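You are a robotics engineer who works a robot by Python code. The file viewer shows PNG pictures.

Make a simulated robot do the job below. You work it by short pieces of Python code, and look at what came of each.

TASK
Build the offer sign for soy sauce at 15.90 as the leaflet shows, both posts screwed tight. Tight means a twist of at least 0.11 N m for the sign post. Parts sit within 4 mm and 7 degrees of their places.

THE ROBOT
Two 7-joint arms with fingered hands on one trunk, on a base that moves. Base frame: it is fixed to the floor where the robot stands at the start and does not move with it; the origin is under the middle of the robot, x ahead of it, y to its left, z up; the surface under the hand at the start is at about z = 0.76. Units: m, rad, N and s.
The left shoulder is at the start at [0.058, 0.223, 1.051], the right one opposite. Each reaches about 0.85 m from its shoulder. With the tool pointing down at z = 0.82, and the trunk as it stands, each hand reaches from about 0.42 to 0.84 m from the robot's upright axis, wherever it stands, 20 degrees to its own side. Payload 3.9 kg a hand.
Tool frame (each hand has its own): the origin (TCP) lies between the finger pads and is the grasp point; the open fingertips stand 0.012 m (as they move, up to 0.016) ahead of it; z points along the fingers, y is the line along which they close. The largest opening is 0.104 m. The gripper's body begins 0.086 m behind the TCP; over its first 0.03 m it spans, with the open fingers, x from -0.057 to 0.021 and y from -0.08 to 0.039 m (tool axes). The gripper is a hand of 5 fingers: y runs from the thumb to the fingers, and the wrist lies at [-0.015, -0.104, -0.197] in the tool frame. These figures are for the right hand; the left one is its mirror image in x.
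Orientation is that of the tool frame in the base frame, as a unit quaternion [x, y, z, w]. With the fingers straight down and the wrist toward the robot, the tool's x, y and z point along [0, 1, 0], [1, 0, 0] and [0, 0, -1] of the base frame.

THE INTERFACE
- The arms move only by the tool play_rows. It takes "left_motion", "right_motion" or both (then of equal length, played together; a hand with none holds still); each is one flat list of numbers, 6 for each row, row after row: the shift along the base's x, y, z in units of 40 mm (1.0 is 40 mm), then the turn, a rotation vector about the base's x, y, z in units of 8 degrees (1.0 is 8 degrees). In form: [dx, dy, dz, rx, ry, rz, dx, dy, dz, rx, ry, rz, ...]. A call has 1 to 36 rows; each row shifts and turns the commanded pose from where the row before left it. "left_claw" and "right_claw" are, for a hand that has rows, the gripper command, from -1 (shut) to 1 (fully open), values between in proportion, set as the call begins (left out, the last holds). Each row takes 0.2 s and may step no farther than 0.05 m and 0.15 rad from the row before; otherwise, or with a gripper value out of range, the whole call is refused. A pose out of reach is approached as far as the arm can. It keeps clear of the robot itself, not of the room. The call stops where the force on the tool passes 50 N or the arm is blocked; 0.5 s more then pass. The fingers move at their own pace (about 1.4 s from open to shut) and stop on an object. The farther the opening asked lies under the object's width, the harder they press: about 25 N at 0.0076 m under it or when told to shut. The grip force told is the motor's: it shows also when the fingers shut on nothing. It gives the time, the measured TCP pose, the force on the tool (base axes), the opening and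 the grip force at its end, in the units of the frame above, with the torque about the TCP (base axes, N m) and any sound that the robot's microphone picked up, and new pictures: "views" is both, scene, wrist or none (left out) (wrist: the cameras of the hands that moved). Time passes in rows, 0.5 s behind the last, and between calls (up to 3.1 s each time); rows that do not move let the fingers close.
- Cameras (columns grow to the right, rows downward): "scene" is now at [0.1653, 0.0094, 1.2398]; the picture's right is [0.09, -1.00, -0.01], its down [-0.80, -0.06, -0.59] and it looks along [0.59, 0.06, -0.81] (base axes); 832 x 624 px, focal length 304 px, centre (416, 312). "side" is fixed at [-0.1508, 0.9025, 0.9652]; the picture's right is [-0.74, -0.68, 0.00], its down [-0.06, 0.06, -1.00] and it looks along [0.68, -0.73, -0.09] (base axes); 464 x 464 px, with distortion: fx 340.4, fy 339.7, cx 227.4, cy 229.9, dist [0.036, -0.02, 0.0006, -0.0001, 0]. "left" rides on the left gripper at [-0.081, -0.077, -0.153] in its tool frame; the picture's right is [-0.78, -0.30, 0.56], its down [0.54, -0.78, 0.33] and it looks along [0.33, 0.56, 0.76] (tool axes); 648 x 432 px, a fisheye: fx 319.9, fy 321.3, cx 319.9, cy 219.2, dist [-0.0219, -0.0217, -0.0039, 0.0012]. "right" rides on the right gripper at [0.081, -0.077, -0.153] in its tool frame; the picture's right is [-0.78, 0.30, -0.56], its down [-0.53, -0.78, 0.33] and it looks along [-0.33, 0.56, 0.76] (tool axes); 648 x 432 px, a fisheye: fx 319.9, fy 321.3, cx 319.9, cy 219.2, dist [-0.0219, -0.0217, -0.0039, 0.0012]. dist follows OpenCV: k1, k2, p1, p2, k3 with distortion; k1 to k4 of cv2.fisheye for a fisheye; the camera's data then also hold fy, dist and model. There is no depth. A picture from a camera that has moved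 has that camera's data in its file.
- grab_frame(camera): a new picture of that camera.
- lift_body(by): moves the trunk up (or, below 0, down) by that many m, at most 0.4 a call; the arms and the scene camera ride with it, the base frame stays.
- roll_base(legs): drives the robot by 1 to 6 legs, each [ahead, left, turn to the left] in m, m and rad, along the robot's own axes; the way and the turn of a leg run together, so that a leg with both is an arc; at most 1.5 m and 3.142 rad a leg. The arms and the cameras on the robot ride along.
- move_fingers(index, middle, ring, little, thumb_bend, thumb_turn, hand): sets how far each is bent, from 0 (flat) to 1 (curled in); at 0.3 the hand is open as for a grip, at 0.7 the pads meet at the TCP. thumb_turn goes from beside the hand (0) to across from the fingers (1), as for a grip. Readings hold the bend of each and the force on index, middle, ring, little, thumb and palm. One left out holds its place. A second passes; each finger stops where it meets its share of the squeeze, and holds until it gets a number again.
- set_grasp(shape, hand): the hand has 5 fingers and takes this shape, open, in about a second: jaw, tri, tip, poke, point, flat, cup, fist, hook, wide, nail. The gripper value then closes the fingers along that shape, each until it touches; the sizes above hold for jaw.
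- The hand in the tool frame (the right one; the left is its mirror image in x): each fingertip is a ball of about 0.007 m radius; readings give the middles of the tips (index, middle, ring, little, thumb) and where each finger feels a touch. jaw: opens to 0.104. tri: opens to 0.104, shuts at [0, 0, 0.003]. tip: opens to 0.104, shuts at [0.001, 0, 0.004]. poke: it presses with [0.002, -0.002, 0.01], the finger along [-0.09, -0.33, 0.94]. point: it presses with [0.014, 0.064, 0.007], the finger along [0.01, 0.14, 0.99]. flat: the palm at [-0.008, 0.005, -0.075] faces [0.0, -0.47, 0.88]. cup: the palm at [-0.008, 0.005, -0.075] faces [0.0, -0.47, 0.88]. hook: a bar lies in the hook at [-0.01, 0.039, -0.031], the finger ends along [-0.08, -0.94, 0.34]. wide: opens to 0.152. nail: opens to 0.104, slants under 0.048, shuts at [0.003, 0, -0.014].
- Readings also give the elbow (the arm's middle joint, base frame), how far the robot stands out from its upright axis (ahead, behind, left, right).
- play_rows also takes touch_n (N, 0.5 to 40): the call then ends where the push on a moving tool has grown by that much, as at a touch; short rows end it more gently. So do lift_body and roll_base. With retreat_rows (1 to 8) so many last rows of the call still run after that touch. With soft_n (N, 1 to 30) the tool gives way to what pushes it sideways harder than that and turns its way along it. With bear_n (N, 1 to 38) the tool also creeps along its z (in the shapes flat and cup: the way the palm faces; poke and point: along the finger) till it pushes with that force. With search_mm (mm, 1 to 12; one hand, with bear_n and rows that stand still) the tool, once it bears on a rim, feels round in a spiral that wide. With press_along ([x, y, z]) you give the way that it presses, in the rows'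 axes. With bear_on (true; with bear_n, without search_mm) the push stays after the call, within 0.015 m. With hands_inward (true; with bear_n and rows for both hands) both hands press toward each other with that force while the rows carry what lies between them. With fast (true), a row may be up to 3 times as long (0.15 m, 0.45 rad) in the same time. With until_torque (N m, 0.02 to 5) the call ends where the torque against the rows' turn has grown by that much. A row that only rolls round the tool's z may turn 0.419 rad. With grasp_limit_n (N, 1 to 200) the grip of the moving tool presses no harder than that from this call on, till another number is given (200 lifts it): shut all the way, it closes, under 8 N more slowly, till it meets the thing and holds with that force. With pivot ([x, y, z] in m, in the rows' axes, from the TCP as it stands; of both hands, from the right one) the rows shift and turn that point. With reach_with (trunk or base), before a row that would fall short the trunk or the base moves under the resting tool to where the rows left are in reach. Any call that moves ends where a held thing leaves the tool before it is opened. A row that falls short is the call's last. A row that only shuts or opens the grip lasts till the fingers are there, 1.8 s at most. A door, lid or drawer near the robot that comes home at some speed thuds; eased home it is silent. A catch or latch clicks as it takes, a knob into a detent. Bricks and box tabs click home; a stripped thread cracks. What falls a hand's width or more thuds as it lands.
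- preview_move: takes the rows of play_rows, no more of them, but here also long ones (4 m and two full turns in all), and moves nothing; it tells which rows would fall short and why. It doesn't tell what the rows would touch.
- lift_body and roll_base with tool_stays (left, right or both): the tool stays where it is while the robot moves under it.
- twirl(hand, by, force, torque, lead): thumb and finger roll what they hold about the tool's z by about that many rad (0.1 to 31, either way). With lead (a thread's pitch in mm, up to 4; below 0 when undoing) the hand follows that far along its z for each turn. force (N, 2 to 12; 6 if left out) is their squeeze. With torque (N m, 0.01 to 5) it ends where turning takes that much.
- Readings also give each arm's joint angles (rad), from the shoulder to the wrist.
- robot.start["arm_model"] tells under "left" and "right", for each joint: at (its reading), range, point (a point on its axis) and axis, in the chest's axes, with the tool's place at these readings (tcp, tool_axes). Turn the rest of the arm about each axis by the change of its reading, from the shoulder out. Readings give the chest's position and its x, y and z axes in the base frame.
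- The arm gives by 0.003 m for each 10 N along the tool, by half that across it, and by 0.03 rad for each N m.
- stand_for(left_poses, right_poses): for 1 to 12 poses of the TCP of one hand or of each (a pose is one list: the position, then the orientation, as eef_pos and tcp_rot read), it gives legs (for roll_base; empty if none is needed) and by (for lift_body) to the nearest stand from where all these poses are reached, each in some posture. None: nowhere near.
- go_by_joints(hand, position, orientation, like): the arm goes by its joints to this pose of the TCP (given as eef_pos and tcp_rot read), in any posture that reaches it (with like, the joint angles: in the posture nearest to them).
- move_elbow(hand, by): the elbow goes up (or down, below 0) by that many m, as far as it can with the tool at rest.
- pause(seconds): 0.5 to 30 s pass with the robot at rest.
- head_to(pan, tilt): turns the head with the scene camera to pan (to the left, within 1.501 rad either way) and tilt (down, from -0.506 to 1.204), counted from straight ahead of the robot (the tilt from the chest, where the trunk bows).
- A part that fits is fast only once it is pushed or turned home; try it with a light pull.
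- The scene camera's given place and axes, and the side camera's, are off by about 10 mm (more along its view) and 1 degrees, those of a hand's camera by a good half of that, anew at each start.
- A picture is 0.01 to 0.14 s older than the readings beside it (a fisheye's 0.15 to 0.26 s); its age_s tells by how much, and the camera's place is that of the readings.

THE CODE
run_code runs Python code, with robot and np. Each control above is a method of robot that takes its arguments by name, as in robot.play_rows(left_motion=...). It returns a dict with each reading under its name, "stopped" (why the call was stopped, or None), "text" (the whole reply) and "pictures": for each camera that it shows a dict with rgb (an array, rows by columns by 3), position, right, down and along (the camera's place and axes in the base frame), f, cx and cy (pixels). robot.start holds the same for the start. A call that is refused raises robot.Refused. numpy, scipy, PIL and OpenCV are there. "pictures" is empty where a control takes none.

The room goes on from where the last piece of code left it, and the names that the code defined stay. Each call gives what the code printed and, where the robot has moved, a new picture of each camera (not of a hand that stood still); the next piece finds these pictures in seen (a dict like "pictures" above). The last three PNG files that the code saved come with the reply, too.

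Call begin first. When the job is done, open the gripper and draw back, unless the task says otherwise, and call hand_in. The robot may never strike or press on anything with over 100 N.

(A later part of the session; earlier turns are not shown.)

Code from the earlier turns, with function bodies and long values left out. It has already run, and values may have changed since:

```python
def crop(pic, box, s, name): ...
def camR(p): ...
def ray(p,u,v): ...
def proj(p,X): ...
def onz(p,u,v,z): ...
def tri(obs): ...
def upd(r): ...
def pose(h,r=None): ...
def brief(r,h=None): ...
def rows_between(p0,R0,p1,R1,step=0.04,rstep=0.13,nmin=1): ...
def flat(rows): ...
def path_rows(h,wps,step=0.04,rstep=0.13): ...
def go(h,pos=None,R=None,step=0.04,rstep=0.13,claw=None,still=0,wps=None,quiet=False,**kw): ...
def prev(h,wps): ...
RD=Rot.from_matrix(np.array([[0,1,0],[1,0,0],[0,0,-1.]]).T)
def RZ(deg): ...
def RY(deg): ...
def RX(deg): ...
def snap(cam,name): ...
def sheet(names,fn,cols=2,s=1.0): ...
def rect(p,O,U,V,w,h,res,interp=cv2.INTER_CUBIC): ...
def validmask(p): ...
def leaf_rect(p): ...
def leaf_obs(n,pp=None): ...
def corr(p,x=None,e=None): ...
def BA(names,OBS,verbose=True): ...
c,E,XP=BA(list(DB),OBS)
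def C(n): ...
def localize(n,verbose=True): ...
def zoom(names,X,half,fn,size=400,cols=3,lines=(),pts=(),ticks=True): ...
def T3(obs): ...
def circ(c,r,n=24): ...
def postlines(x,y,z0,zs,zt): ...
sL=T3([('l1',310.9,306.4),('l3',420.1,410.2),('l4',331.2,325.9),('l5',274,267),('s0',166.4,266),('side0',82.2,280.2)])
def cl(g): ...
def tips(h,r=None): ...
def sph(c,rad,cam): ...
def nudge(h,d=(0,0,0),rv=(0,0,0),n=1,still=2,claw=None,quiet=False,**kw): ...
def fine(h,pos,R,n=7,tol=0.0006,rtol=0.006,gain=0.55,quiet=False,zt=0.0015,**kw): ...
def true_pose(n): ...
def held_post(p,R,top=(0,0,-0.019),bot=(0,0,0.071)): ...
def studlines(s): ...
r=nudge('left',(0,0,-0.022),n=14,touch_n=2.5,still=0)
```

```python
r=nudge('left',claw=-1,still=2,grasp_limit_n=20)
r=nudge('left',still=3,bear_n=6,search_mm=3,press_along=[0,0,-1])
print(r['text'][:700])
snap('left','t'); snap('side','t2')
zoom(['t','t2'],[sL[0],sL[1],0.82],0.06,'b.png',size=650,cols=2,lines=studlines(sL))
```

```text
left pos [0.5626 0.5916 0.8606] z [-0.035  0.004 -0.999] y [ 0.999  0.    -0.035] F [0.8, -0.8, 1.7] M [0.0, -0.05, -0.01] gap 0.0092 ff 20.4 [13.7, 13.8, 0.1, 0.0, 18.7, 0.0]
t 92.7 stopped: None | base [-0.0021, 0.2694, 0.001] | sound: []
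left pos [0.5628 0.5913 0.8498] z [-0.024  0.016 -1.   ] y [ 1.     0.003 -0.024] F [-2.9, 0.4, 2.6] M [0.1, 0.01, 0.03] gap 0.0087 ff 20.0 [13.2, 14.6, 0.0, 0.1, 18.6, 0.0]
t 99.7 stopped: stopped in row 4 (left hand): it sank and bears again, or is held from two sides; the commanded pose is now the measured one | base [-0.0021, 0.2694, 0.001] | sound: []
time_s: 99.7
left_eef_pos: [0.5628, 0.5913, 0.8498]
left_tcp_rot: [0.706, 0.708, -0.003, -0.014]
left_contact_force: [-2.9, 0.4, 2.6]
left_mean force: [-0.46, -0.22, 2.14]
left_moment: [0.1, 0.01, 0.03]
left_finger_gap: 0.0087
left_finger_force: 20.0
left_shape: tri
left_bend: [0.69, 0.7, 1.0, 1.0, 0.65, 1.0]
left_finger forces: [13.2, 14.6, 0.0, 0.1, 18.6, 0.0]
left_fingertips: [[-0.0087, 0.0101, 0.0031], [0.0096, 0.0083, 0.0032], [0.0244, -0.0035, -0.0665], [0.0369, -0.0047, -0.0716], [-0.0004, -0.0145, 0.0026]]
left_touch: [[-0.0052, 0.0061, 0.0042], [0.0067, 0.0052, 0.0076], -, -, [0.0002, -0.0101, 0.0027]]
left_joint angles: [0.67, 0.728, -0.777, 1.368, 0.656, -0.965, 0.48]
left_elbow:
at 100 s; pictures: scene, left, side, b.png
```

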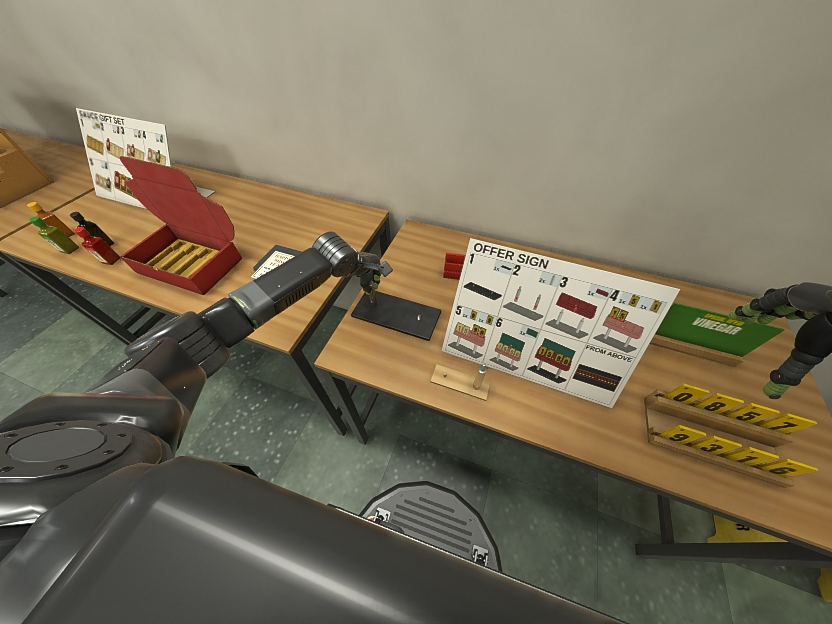

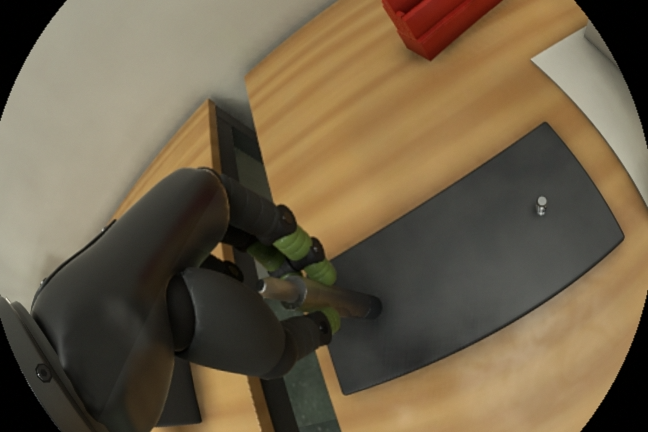

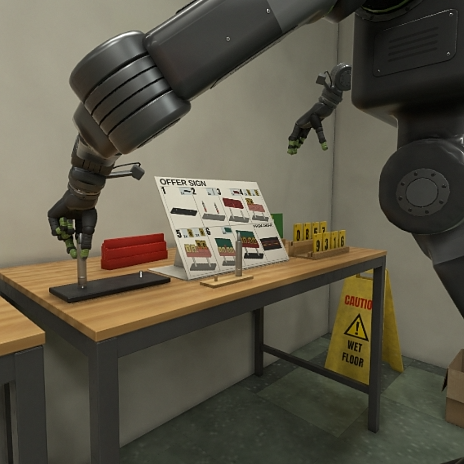

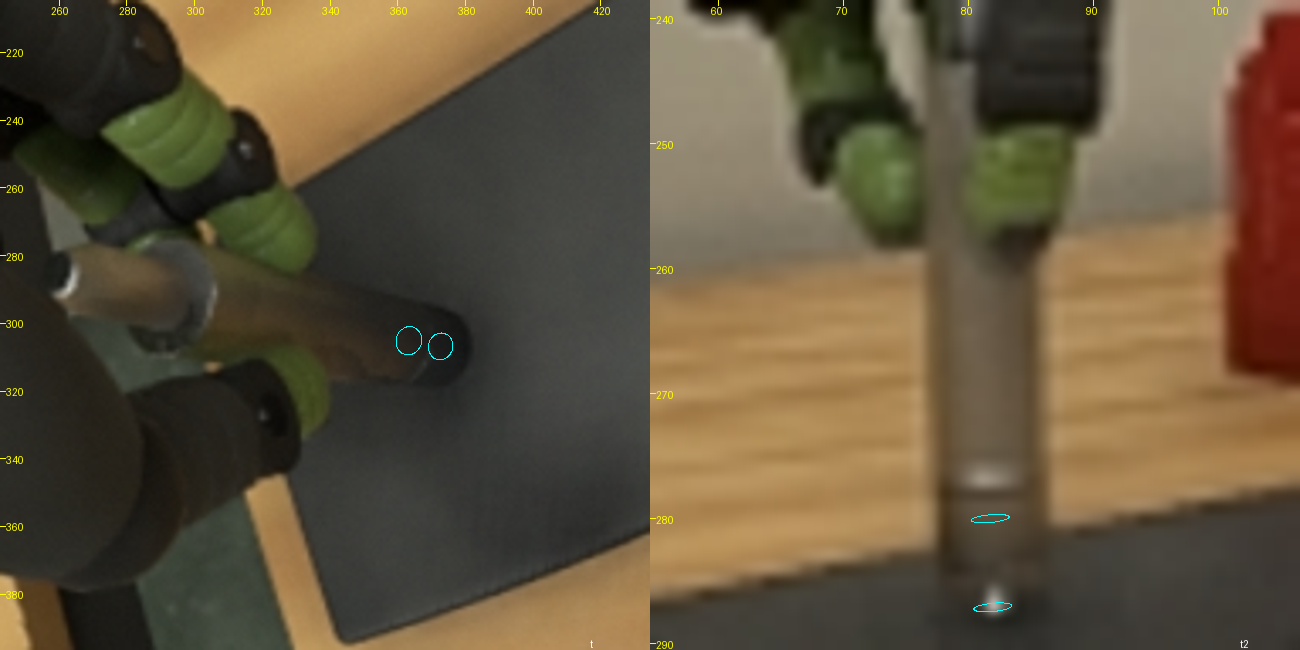

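```python
r=nudge('left',(0,0,0),(0,0,-1.0),n=10,still=2,pivot=[-0.002,0.0005,0],bear_n=4,press_along=[0,0,-1],until_torque=0.12)
print(r['text'][:500]); print([l for l in r['text'].split('\n') if 'allow' in l])
snap('left','t'); snap('side','t2'); localize('t')
zoom(['t','t2'],[sL[0],sL[1],0.82],0.07,'b.png',size=650,cols=2,lines=studlines(sL))
```

```text
left pos [0.5631 0.5908 0.8497] z [-0.006  0.027 -1.   ] y [ 0.539 -0.842 -0.026] F [-1.2, 2.3, 3.0] M [-0.04, -0.1, 0.05] gap 0.0076 ff 19.7 [10.1, 13.2, 0.0, 0.0, 18.1, 0.1]
t 102.3 stopped: None | base [-0.0021, 0.2694, 0.001] | sound: []
time_s: 102.3
left_eef_pos: [0.5631, 0.5908, 0.8497]
left_tcp_rot: [0.96, 0.281, 0.001, -0.014]
left_contact_force: [-1.2, 2.3, 3.0]
left_mean force: [-2.19, 1.32, 3.3]
left_moment: [-0.04, -0.1, 0.05]
left_finger_gap: 0.0076
left_finger_force: 19.7
left_shape: tri
left_bend: [0.69, 0.69, 1.0, 1.0, 0.65, 1.0]
left_finger forces: [10.1, 13.2, 0.0, 0.0, 18.1, 0.1]
left_fingertips: [[-0.0095, 0.0084, 0.0039], [0.0099, 0.0092, 0.0026], [0.0244, -0.0035, -0.0665], [0.0369, -0.0047, -0.0716], [0.0014,
["left joints allow a turn about the tool's z of: [0.349, -2.967]"]
t no leaflet fix 0
at 102 s; pictures: scene, left, side, b.png
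```

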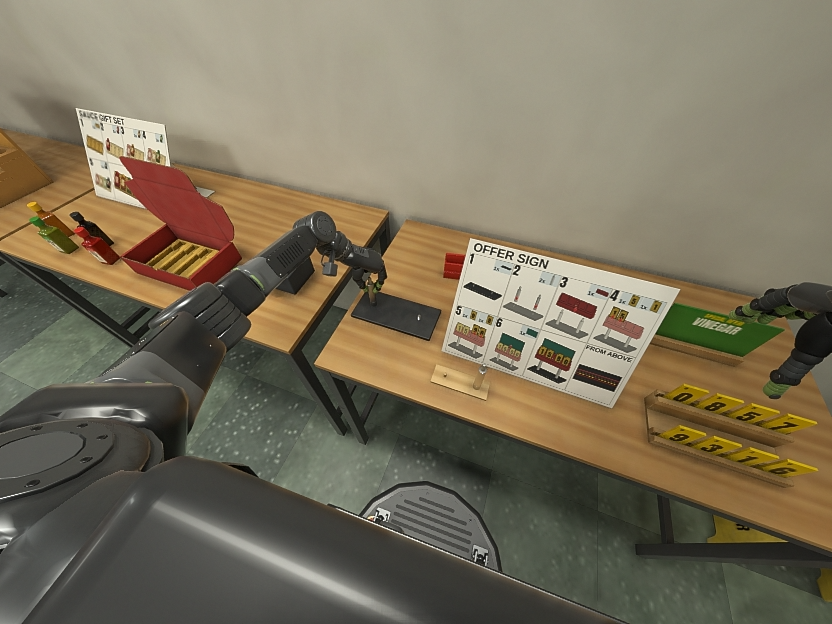

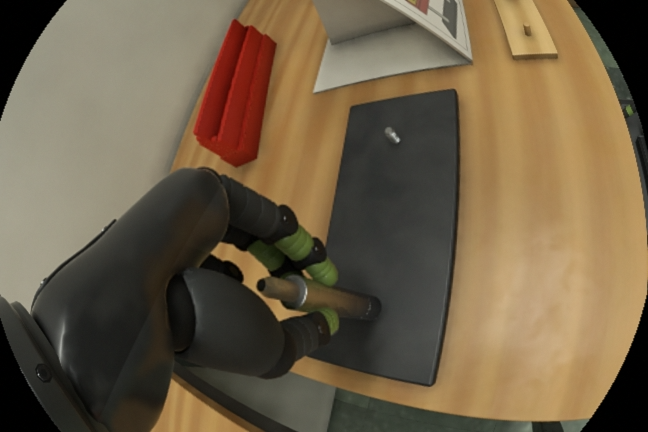

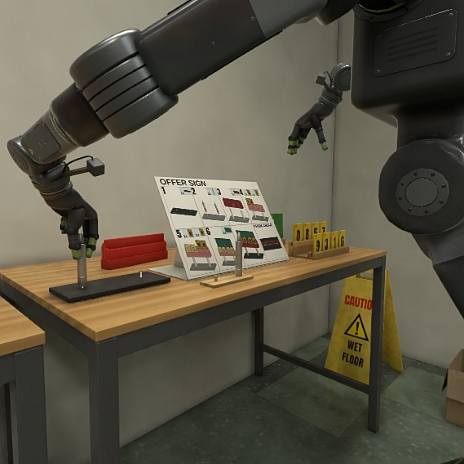

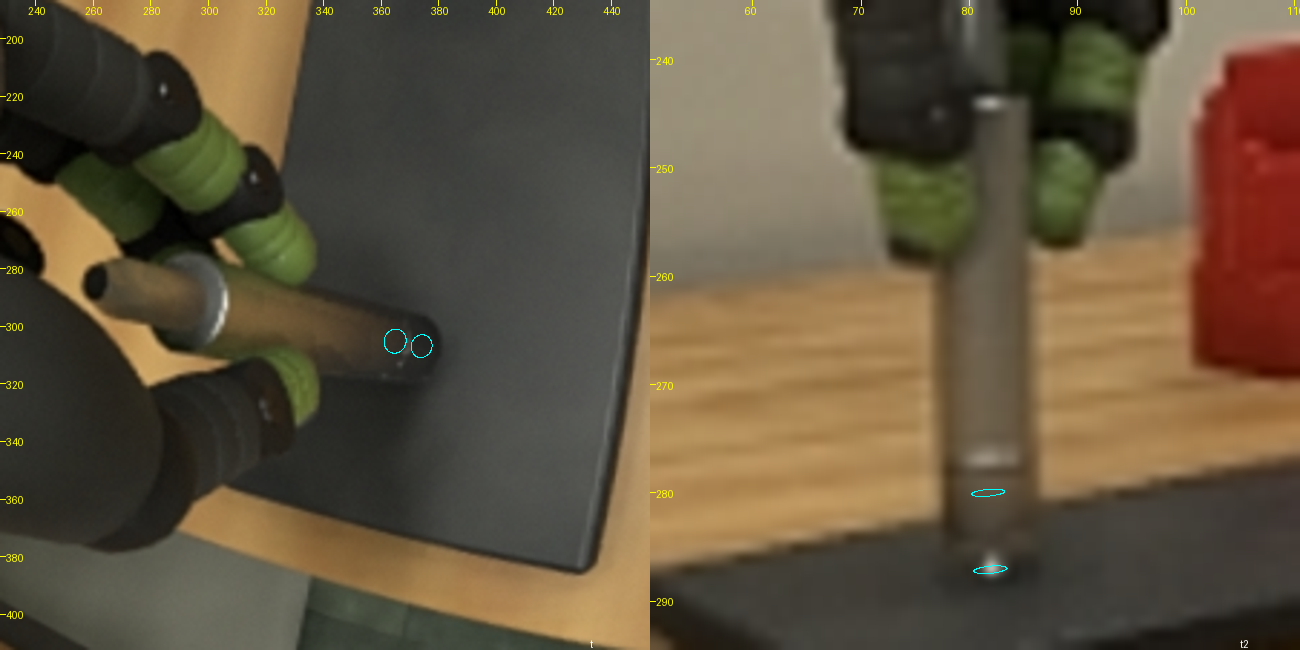

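```python
r=nudge('left',claw=cl(0.045),still=3)
r=go('left',[sL[0],sL[1],0.92],RZ(-57)*RD,step=0.02,still=2); snap('left','l9')
r=go('left',[sL[0],sL[1],0.92],RD,step=0.02,still=1)
r=upd(robot.set_grasp(shape='tip',hand='left'))
r=nudge('left',claw=cl(0.036),still=3); snap('left','l10'); snap('side','sd2')
localize('l9'); localize('l10')
pl1=postlines(sL[0],sL[1],0.776,0.866,0.887)
zoom(['l9','l10','sd2'],[sL[0],sL[1],0.84],0.075,'b.png',size=600,cols=3,lines=pl1)
```

```text
left pos [0.5633 0.5909 0.8499] z [-0.006  0.027 -1.   ] y [ 0.539 -0.842 -0.026] F [-0.6, -0.2, 0.8] M [0.01, -0.02, 0.01] gap 0.0456 ff 0.2 [0.1, 0.0, 0.1, 0.0, 0.0, 0.0]
t 105.2 stopped: None | base [-0.0021, 0.2694, 0.001] | sound: []
left pos [0.5593 0.5925 0.9179] z [-0.002  0.006 -1.   ] y [ 0.545 -0.839 -0.006] F [-0.1, -0.6, -0.4] M [0.01, -0.01, 0.0] gap 0.0456 ff 0.1 [0.1, 0.0, 0.0, 0.0, 0.0, 0.0]
t 106.5 stopped: None | base [-0.0021, 0.2694, 0.001] | sound: []
left pos [0.5628 0.5903 0.9201] z [ 0.006 -0.006 -1.   ] y [1.    0.003 0.006] F [-0.1, 0.4, 0.3] M [0.01, -0.02, 0.0] gap 0.0456 ff 0.1 [0.0, 0.0, 0.1, 0.0, 0.0, 0.0]
t 108.7 stopped: None | base [-0.0021, 0.2694, 0.001] | sound: []
left pos [0.5624 0.5907 0.9202] z [ 0.006 -0.006 -1.   ] y [1.    0.001 0.006] F [0.3, 0.8, 0.9] M [0.01, 0.02, 0.0] gap 0.0338 ff 0.0 [0.1, 0.0, 0.0, 0.0, 0.0, 0.0]
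t 111.9 stopped: None | base [-0.0021, 0.2694, 0.001] | sound: []
l9 6 e [-0.7 -0.4 -0.4  0.1 -0.6 -0.7] rms 0.07
l10 no leaflet fix 0
at 112 s; pictures: scene, left, side, b.png
```

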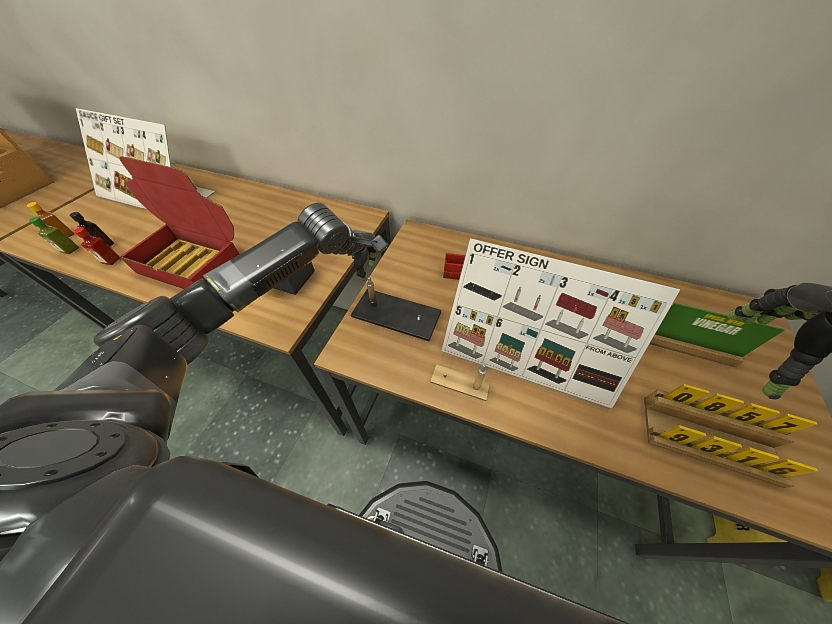

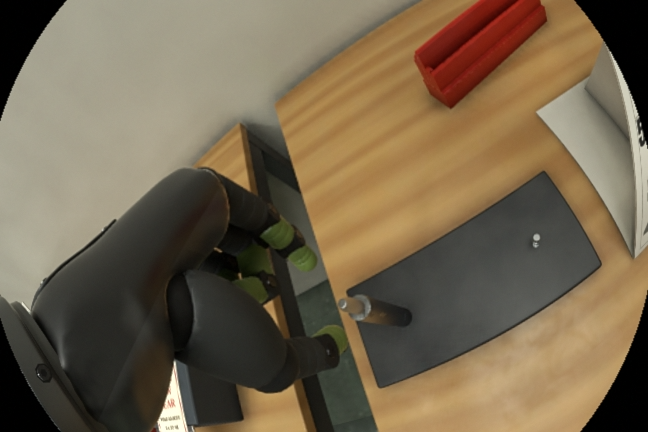

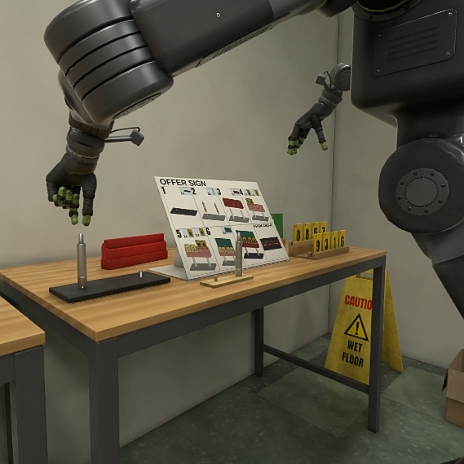

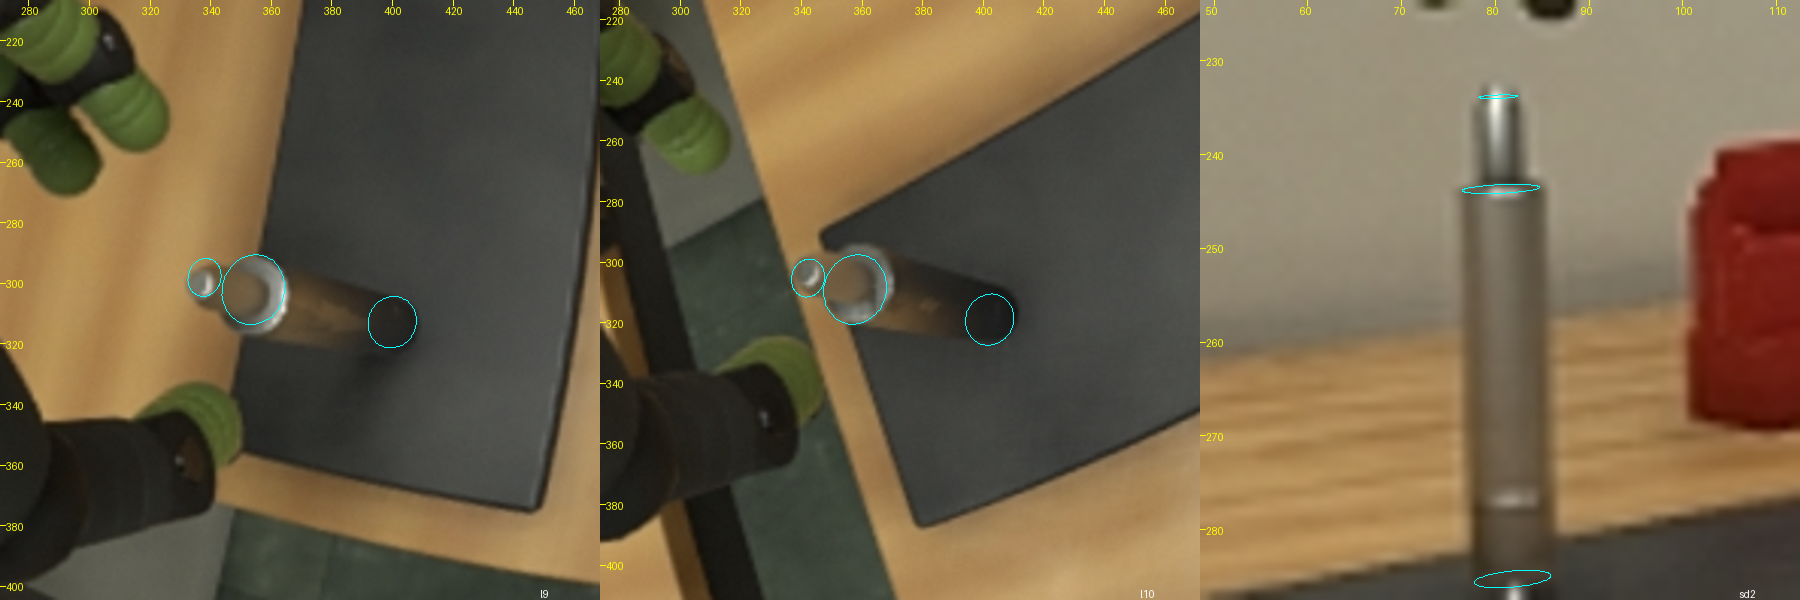

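```python
SL=np.array([0.5606,0.5922]); SR=np.array([0.5545,0.4518])
r=go('left',[SL[0]+0.001,SL[1],0.885],RD,step=0.015,still=1)
r=go('left',[SL[0]+0.001,SL[1],0.863],RD,step=0.005,touch_n=3,still=2)
r=fine('left',[SL[0]+0.001,SL[1],0.8625],RD,n=3,tol=0.0008,rtol=0.008)
snap('left','t'); snap('side','t2'); E.pop('t',None)
zoom(['t','t2'],[sL[0],sL[1],0.85],0.05,'b.png',size=650,cols=2,lines=held_post(*pose('left'),top=(0,-0.001,-0.0035),bot=(0,-0.001,0.0865)))
```

```text
left pos [0.5619 0.5931 0.8851] z [ 0.001  0.004 -1.   ] y [ 1.    -0.     0.001] F [0.9, 0.1, 0.0] M [0.01, 0.01, -0.02] gap 0.0338 ff 0.1 [0.0, 0.1, 0.0, 0.0, 0.0, 0.0]
t 112.9 stopped: None | base [-0.0021, 0.2694, 0.001] | sound: []
left pos [0.56   0.5914 0.8636] z [ 0.001  0.004 -1.   ] y [ 1.    -0.     0.001] F [0.5, 1.0, -1.4] M [0.01, 0.02, -0.03] gap 0.0338 ff 0.0 [0.0, 0.0, 0.0, 0.1, 0.0, 0.1]
t 114.5 stopped: None | base [-0.0021, 0.2694, 0.001] | sound: []
  err [ 1.6  0.8 -1.1] [-4.2  1.4  0. ]
  err [-0.1 -0.8  0.8] [ 1.4 -7.1 -1.4]
  err [-0.2  0.2 -0.3] [ 1.4 -7.1  0. ]
left pos [0.5618 0.592  0.8628] z [-0.007 -0.001 -1.   ] y [ 1.    -0.    -0.007] F [0.5, 0.8, 0.3] M [0.01, -0.01, 0.0] gap 0.0338 ff 0.0 [0.0, 0.1, 0.0, 0.0, 0.0, 0.0]
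t 115.9 stopped: None | base [-0.0021, 0.2694, 0.001] | sound: []
at 116 s; pictures: scene, left, side, b.png
```

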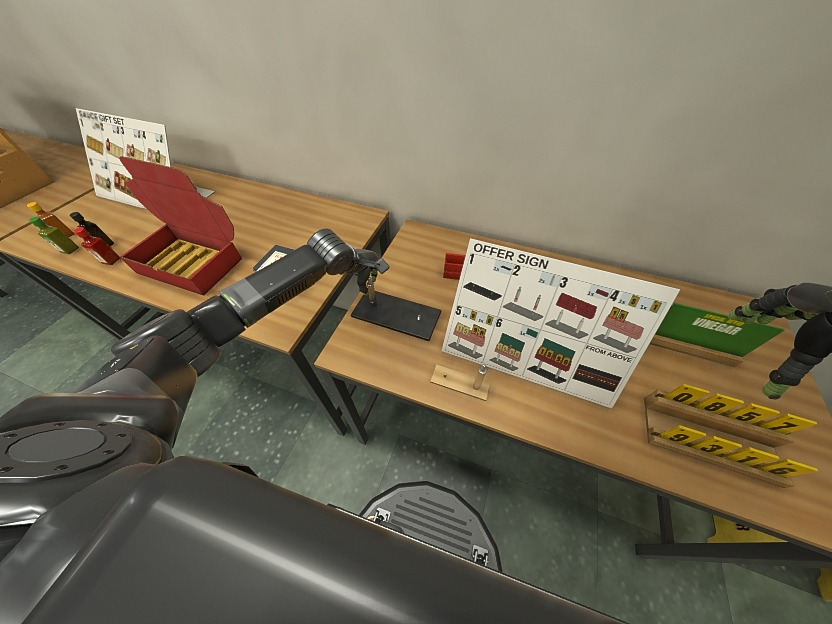

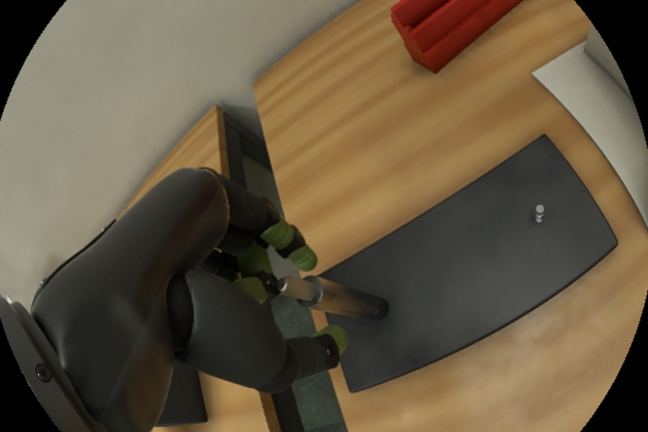

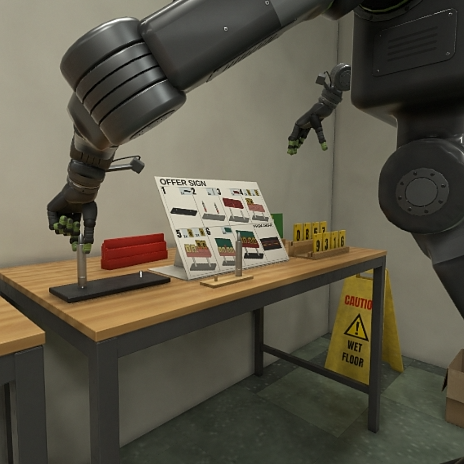

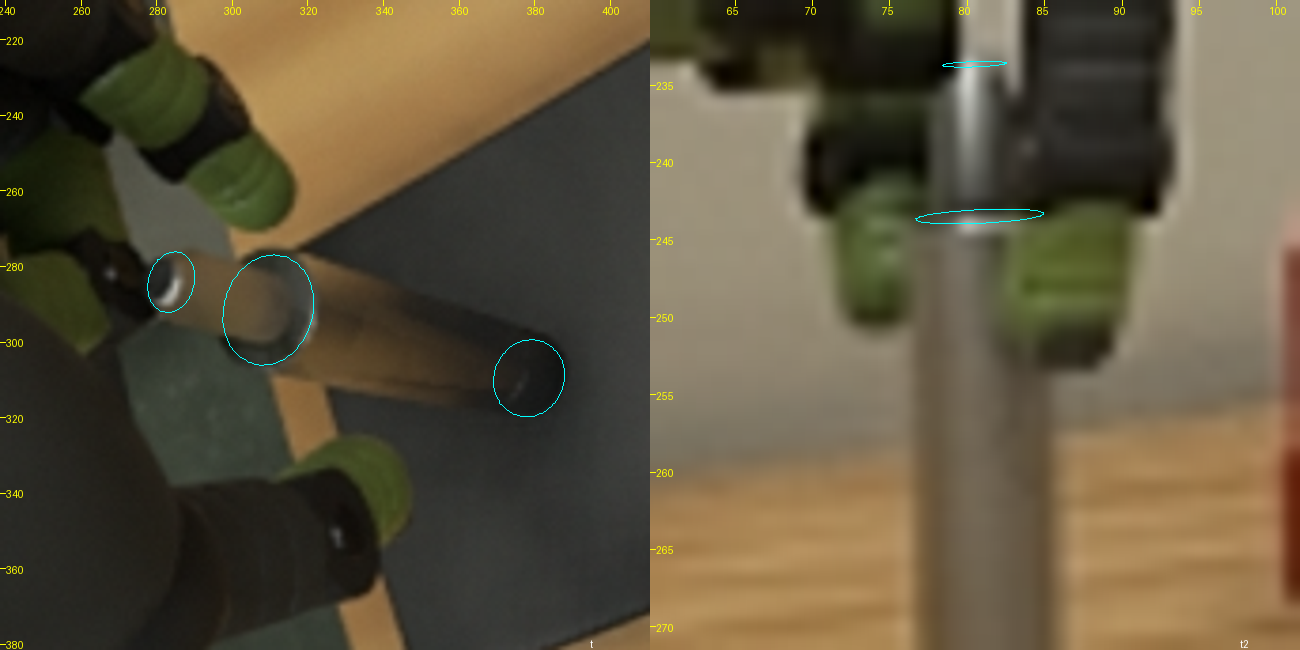

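```python
r=upd(robot.twirl(hand='left',by=6.3,force=6,torque=0.15,lead=1.0))
print('\n'.join(l for l in r['text'].split('\n') if not l.startswith('right')))
snap('left','t'); snap('side','t2')
zoom(['t','t2'],[sL[0],sL[1],0.83],0.07,'b.png',size=650,cols=2,lines=pl1)
```

```text
time_s: 140.9
left_eef_pos: [0.5615, 0.5918, 0.8626]
left_tcp_rot: [0.707, 0.707, -0.003, -0.002]
left_contact_force: [0.5, -0.2, 0.2]
left_mean force: [0.42, 0.36, 0.11]
left_moment: [0.02, -0.01, 0.01]
left_finger_gap: 0.0219
left_finger_force: 0.0
left_shape: tip
left_bend: [0.6, 0.96, 0.97, 0.98, 0.61, 1.0]
left_finger forces: [0.1, 0.0, 0.0, 0.0, 0.0, 0.0]
left_fingertips: [[0.0005, 0.0186, 0.0041], [0.008, -0.0034, -0.0509], [0.0247, -0.0061, -0.058], [0.0356, -0.0068, -0.0649], [-0.0002, -0.0185, 0.003]]
left_joint angles: [0.67, 0.768, -0.787, 1.419, 0.675, -0.956, 0.51]
left_elbow: [0.172, 0.7112, 1.0848]
trunk travel left (down, up): [-0.379, 0.013]
robot x, y, heading: [-0.0021, 0.2694, 0.001]
stands out: [0.606, 0.311, 0.518, 0.615]
chest position: [-0.029, 0.272, 1.265]
chest axes: [[1.0, 0.0, -0.0017], [0.0, 1.0, 0.0004], [0.0017, -0.0004, 1.0]]
head pan, tilt: [0.3, 0.899]
fingers rolled: 6.283
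strokes: 11
at 141 s; pictures: scene, left, side, b.png
```

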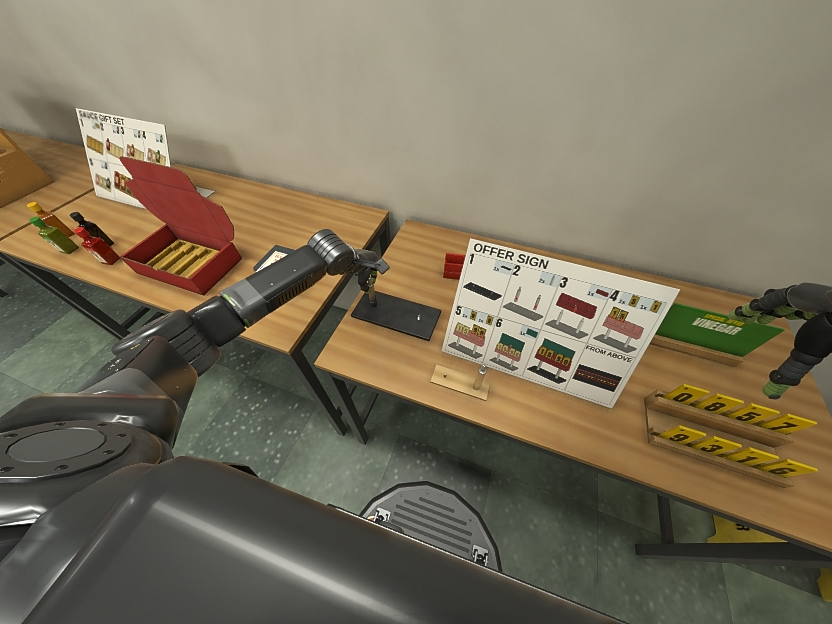

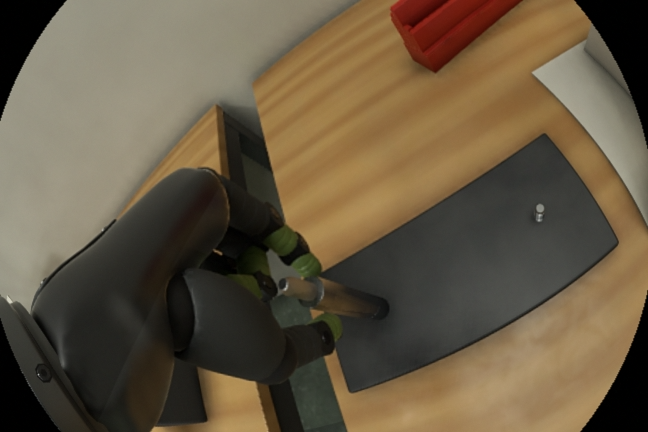

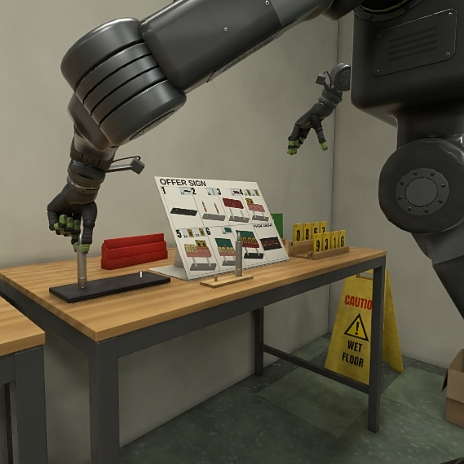

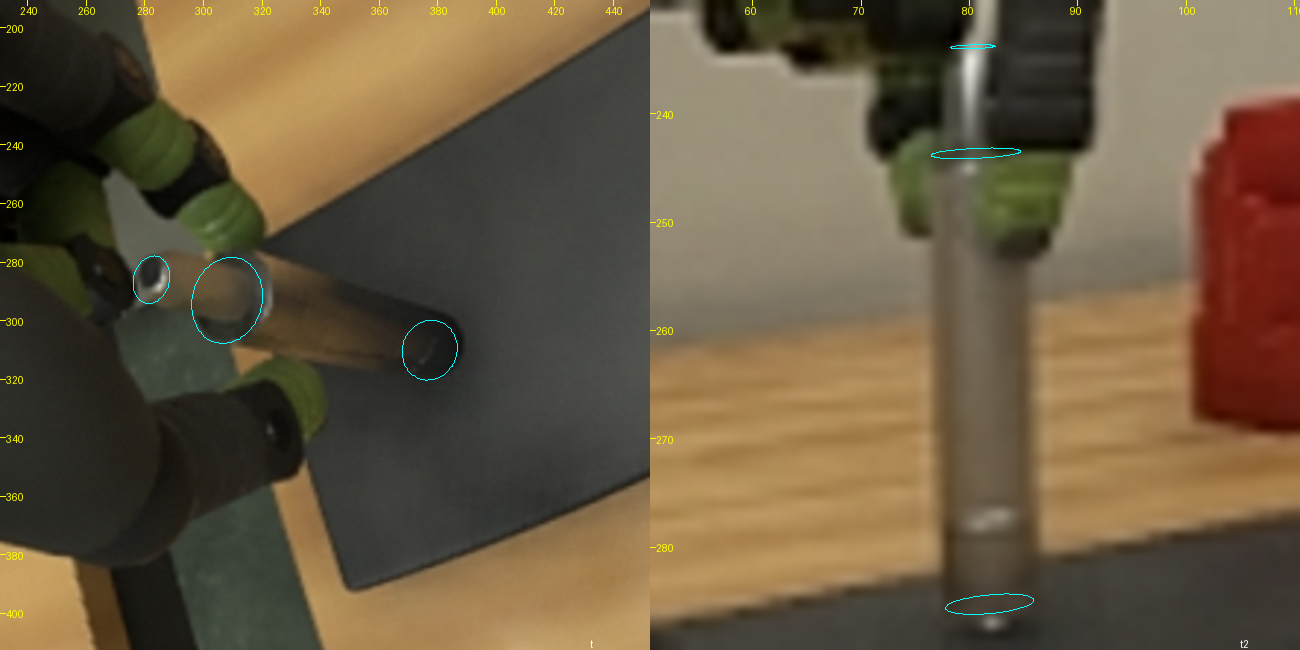

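```python
def show(r,h='left'):
    o='right' if h=='left' else 'left'
    print('\n'.join(l for l in r['text'].split('\n') if not l.startswith((o,'chest','head','stands','trunk',h+'_bend',h+'_elbow',h+'_shape'))), '\nstopped:',r['stopped'])
r=upd(robot.twirl(hand='left',by=17,force=6,torque=0.15,lead=1.0)); show(r)
snap('left','t'); snap('side','t2')
zoom(['t','t2'],[sL[0],sL[1],0.83],0.07,'b.png',size=650,cols=2,lines=pl1)
```

```text
time_s: 214.7
left_eef_pos: [0.5683, 0.5987, 0.8627]
left_tcp_rot: [0.834, 0.552, 0.008, 0.001]
left_contact_force: [0.2, 0.2, 0.1]
left_mean force: [1.66, 1.12, -0.27]
left_moment: [0.0, 0.05, 0.02]
left_finger_gap: 0.021
left_finger_force: 0.1
left_finger forces: [0.0, 0.0, 0.1, 0.1, 0.1, 0.0]
left_fingertips: [[-0.0001, 0.017, 0.0034], [0.0092, -0.0041, -0.0477], [0.0252, -0.0067, -0.0558], [0.0368, -0.0082, -0.062], [-0.0002, -0.0185, 0.003]]
left_joint angles: [0.663, 0.737, -0.656, 1.271, 1.035, -0.908, -0.211]
robot x, y, heading: [-0.0021, 0.2694, 0.001]
fingers rolled: 17.0
strokes: 24 
stopped: None
at 215 s; pictures: scene, left, side, b.png
```

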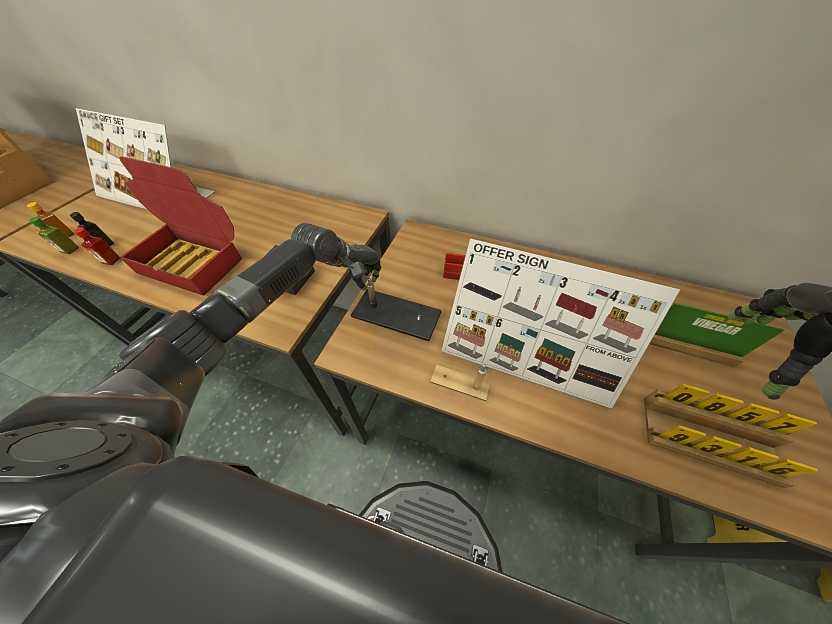

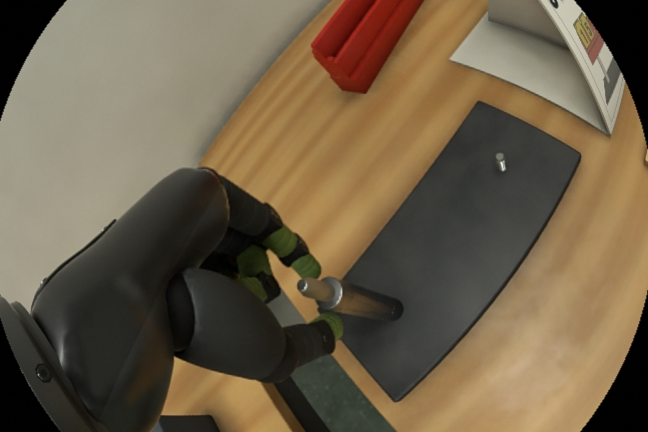

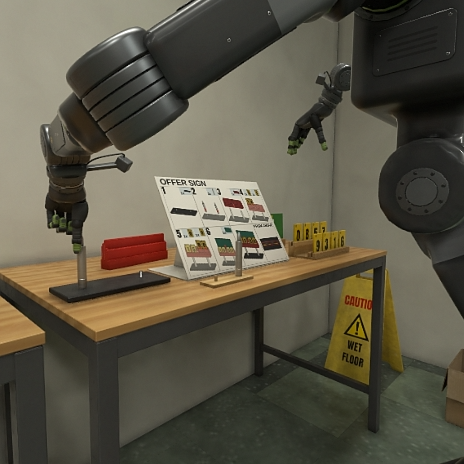

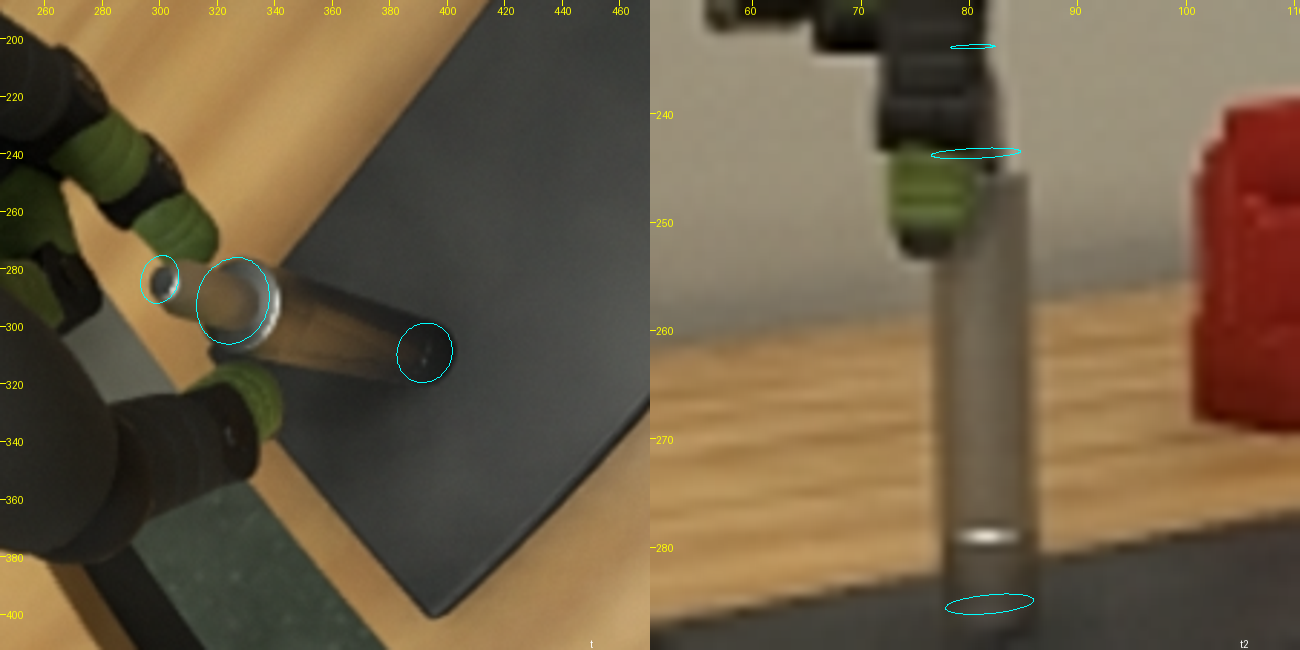

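```python
r=nudge('left',claw=cl(0.04),still=2,quiet=True)
r=nudge('left',(0,0,0.055),n=4,still=1,quiet=True)
r=upd(robot.set_grasp(shape='tri',hand='left'))
R0=RZ(20)*RD
def tri_tcp(P,R,z): 
    o=R.apply([-0.0003,-0.0018,0]); return np.array([P[0]-o[0],P[1]-o[1],z])
r=go('left',tri_tcp(SL,R0,0.91),R0,claw=cl(0.045),step=0.02,still=3)
r=go('left',tri_tcp(SL,R0,0.843),R0,step=0.006,touch_n=3,still=2)
r=fine('left',tri_tcp(SL,R0,0.843),R0,n=2,tol=0.0008,rtol=0.008)
snap('left','t'); snap('side','t2'); E.pop('t',None)
zoom(['t','t2'],[sL[0],sL[1],0.83],0.06,'b.png',size=650,cols=2,lines=held_post(*pose('left'),top=(0,-0.0018,-0.019),bot=(0,-0.0018,0.071)))
```

```text
left pos [0.5619 0.5943 0.9108] z [ 0.003 -0.002 -1.   ] y [0.94  0.341 0.002] F [-0.4, -0.4, -0.8] M [0.04, 0.01, -0.04] gap 0.0459 ff 0.1 [0.0, 0.1, 0.1, 0.0, 0.1, 0.1]
t 220.0 stopped: None | base [-0.0021, 0.2694, 0.001] | sound: []
left pos [0.563  0.5928 0.8396] z [ 0.    -0.003 -1.   ] y [ 0.939  0.343 -0.   ] F [-0.4, -0.8, 0.3] M [-0.03, 0.03, 0.01] gap 0.0459 ff 0.0 [0.1, 0.0, 0.1, 0.1, 0.0, 0.0]
t 223.3 stopped: None | base [-0.0021, 0.2694, 0.001] | sound: []
  err [-0.8  0.3  3.4] [ 2.8  0.5 -0.8]
  err [-0.   1.  -0.4] [-2.3 -3.3 -1.9]
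left pos [0.5621 0.5924 0.8432] z [-0.006  0.002 -1.   ] y [ 0.94   0.341 -0.005] F [0.1, 0.0, 0.2] M [0.01, 0.02, 0.01] gap 0.0459 ff 0.1 [0.0, 0.1, 0.0, 0.1, 0.0, 0.0]
t 224.7 stopped: None | base [-0.0021, 0.2694, 0.001] | sound: []
at 225 s; pictures: scene, left, side, b.png
```

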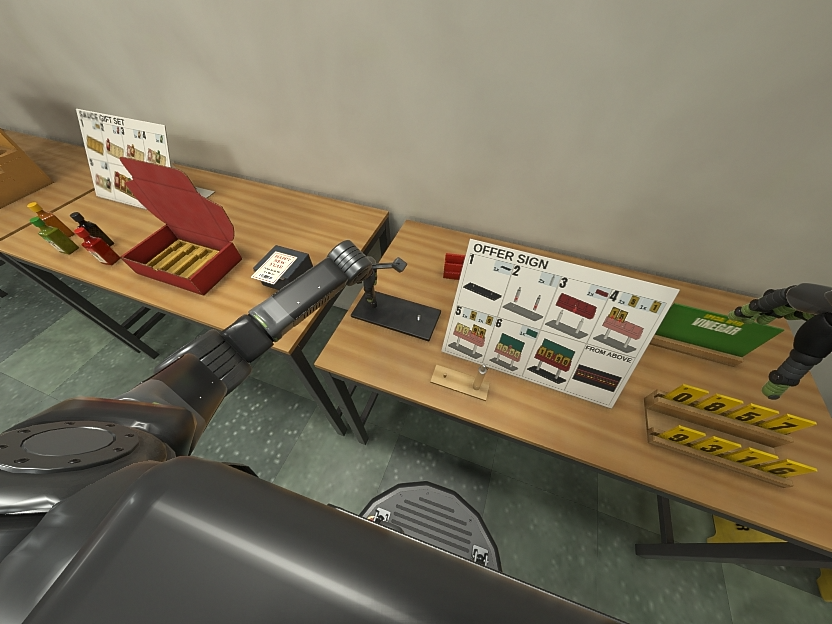

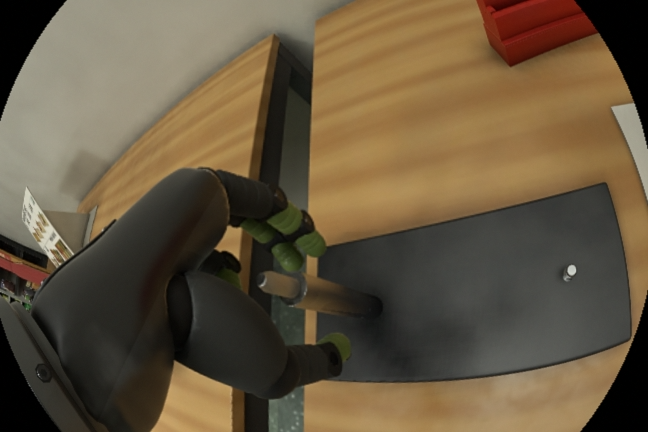

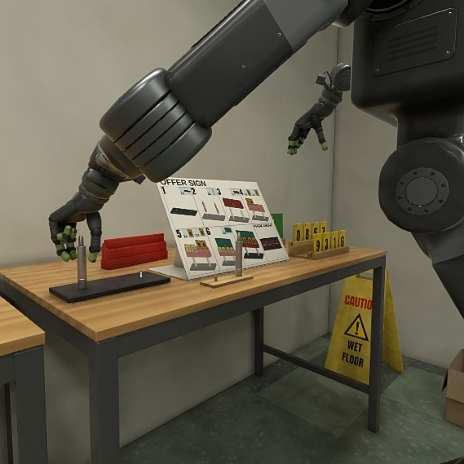

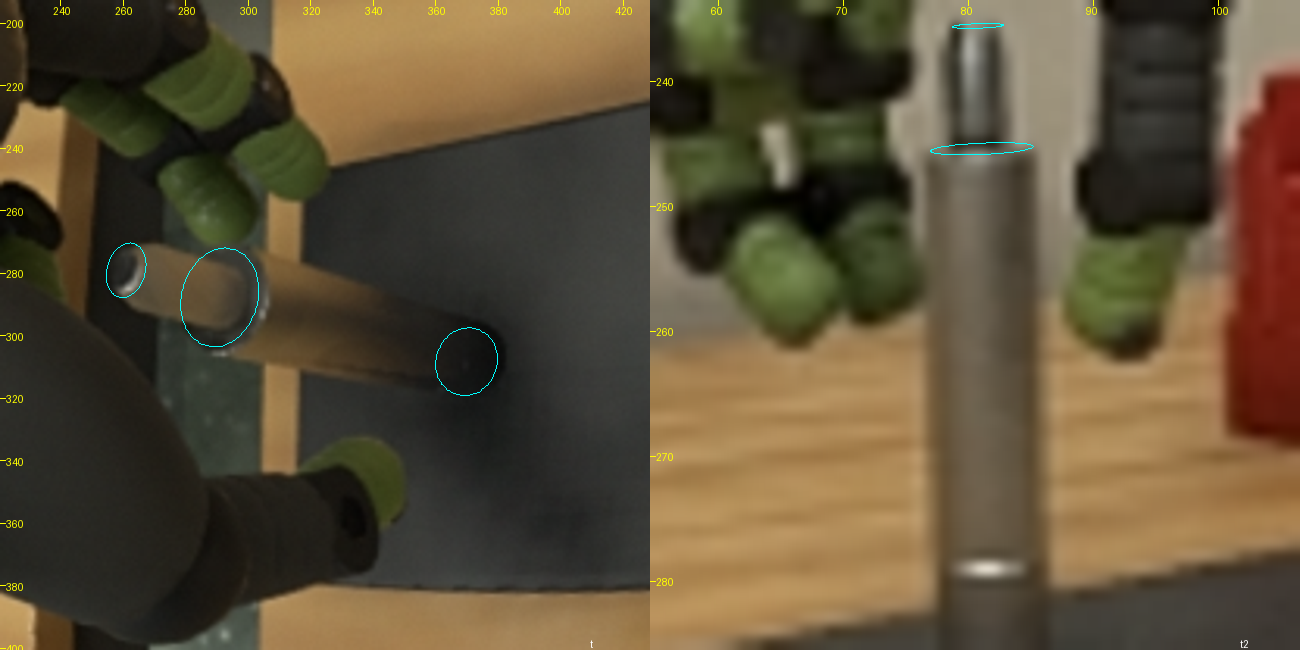

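```python
def wrench(h,n=5):
    F=[];M=[]
    for i in range(n):
        r=upd(robot.pause(seconds=0.5)); F.append(r[h+'_mean force']); M.append(r[h+'_moment'])
    return np.mean(F,0),np.mean(M,0)
print('zero',wrench('left',6))
r=nudge('left',claw=-1,still=3,grasp_limit_n=28); print(r['left_fingertips'])
print('gripped',wrench('left',4))
def tighten(P,target=0.165,step=0.06,nmax=14):
    for i in range(nmax):
        p,R=pose('left'); piv=R.apply([-0.0003,-0.0018,0])
        r=nudge('left',rv=(0,0,-step),n=1,still=1,quiet=True,pivot=[float(piv[0]),float(piv[1]),0])
        F,M=wrench('left',4); p,R=pose('left')
        d=np.array([P[0]-p[0],P[1]-p[1],0]); Mp=M-np.cross(d,F)
        y=R.as_matrix()[:,1]
        print(i,'yaw',np.degrees(np.arctan2(y[1],y[0])).round(1),'F',F.round(1),'Mz',M[2].round(3),'about post',Mp[2].round(3),r['left_finger forces'],r['stopped'],[l for l in r['text'].split('\n') if 'sound' in l])
        if Mp[2]>target or r['stopped'] or np.linalg.norm(F)>14: break
tighten(SL,nmax=8)
```

```text
zero (array([ 0.0067, -0.0133, -0.0517]), array([-0.0083, -0.01  , -0.005 ]))
left pos [0.561  0.594  0.8416] z [-0.005  0.003 -1.   ] y [ 0.94   0.341 -0.003] F [-2.4, 2.4, -0.3] M [0.02, -0.03, 0.0] gap 0.0079 ff 21.1 [11.4, 10.6, 0.1, 0.0, 18.3, 0.0]
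t 230.5 stopped: None | base [-0.0021, 0.2694, 0.001] | sound: []
[[-0.0096, 0.0124, 0.004], [0.0096, 0.0073, 0.003], [0.0248, -0.007, -0.0622], [0.0356, -0.0064, -0.0682], [-0.0004, -0.0132, 0.0034]]
gripped (array([-3.5025,  0.395 , -0.005 ]), array([ 0.005 , -0.03  ,  0.0225]))
0 yaw 16.5 F [-4.4  0.6 -0. ] Mz -0.045 about post -0.039 [16.9, 14.4, 0.0, 0.1, 21.1, 0.0] None []
1 yaw 13.1 F [-4.4  1.7 -0.2] Mz 0.008 about post 0.014 [23.7, 22.1, 0.1, 0.0, 22.6, 0.0] None []
2 yaw 9.7 F [-4.4  1.1  0.5] Mz 0.065 about post 0.07 [22.9, 23.5, 0.1, 0.0, 22.6, 0.1] None []
3 yaw 6.3 F [-3.7  1.4 -0.1] Mz 0.115 about post 0.12 [22.2, 23.1, 0.0, 0.0, 21.9, 0.0] None []
4 yaw 3.3 F [-3.9  1.4 -0.1] Mz 0.108 about post 0.115 [22.4, 25.4, 0.1, 0.0, 21.7, 0.0] None []
5 yaw -0.5 F [-3.3  3.6  0.4] Mz 0.163 about post 0.17 [22.6, 27.5, 0.0, 0.0, 22.2, 0.0] None []
at 248 s; pictures: scene, left, side
```

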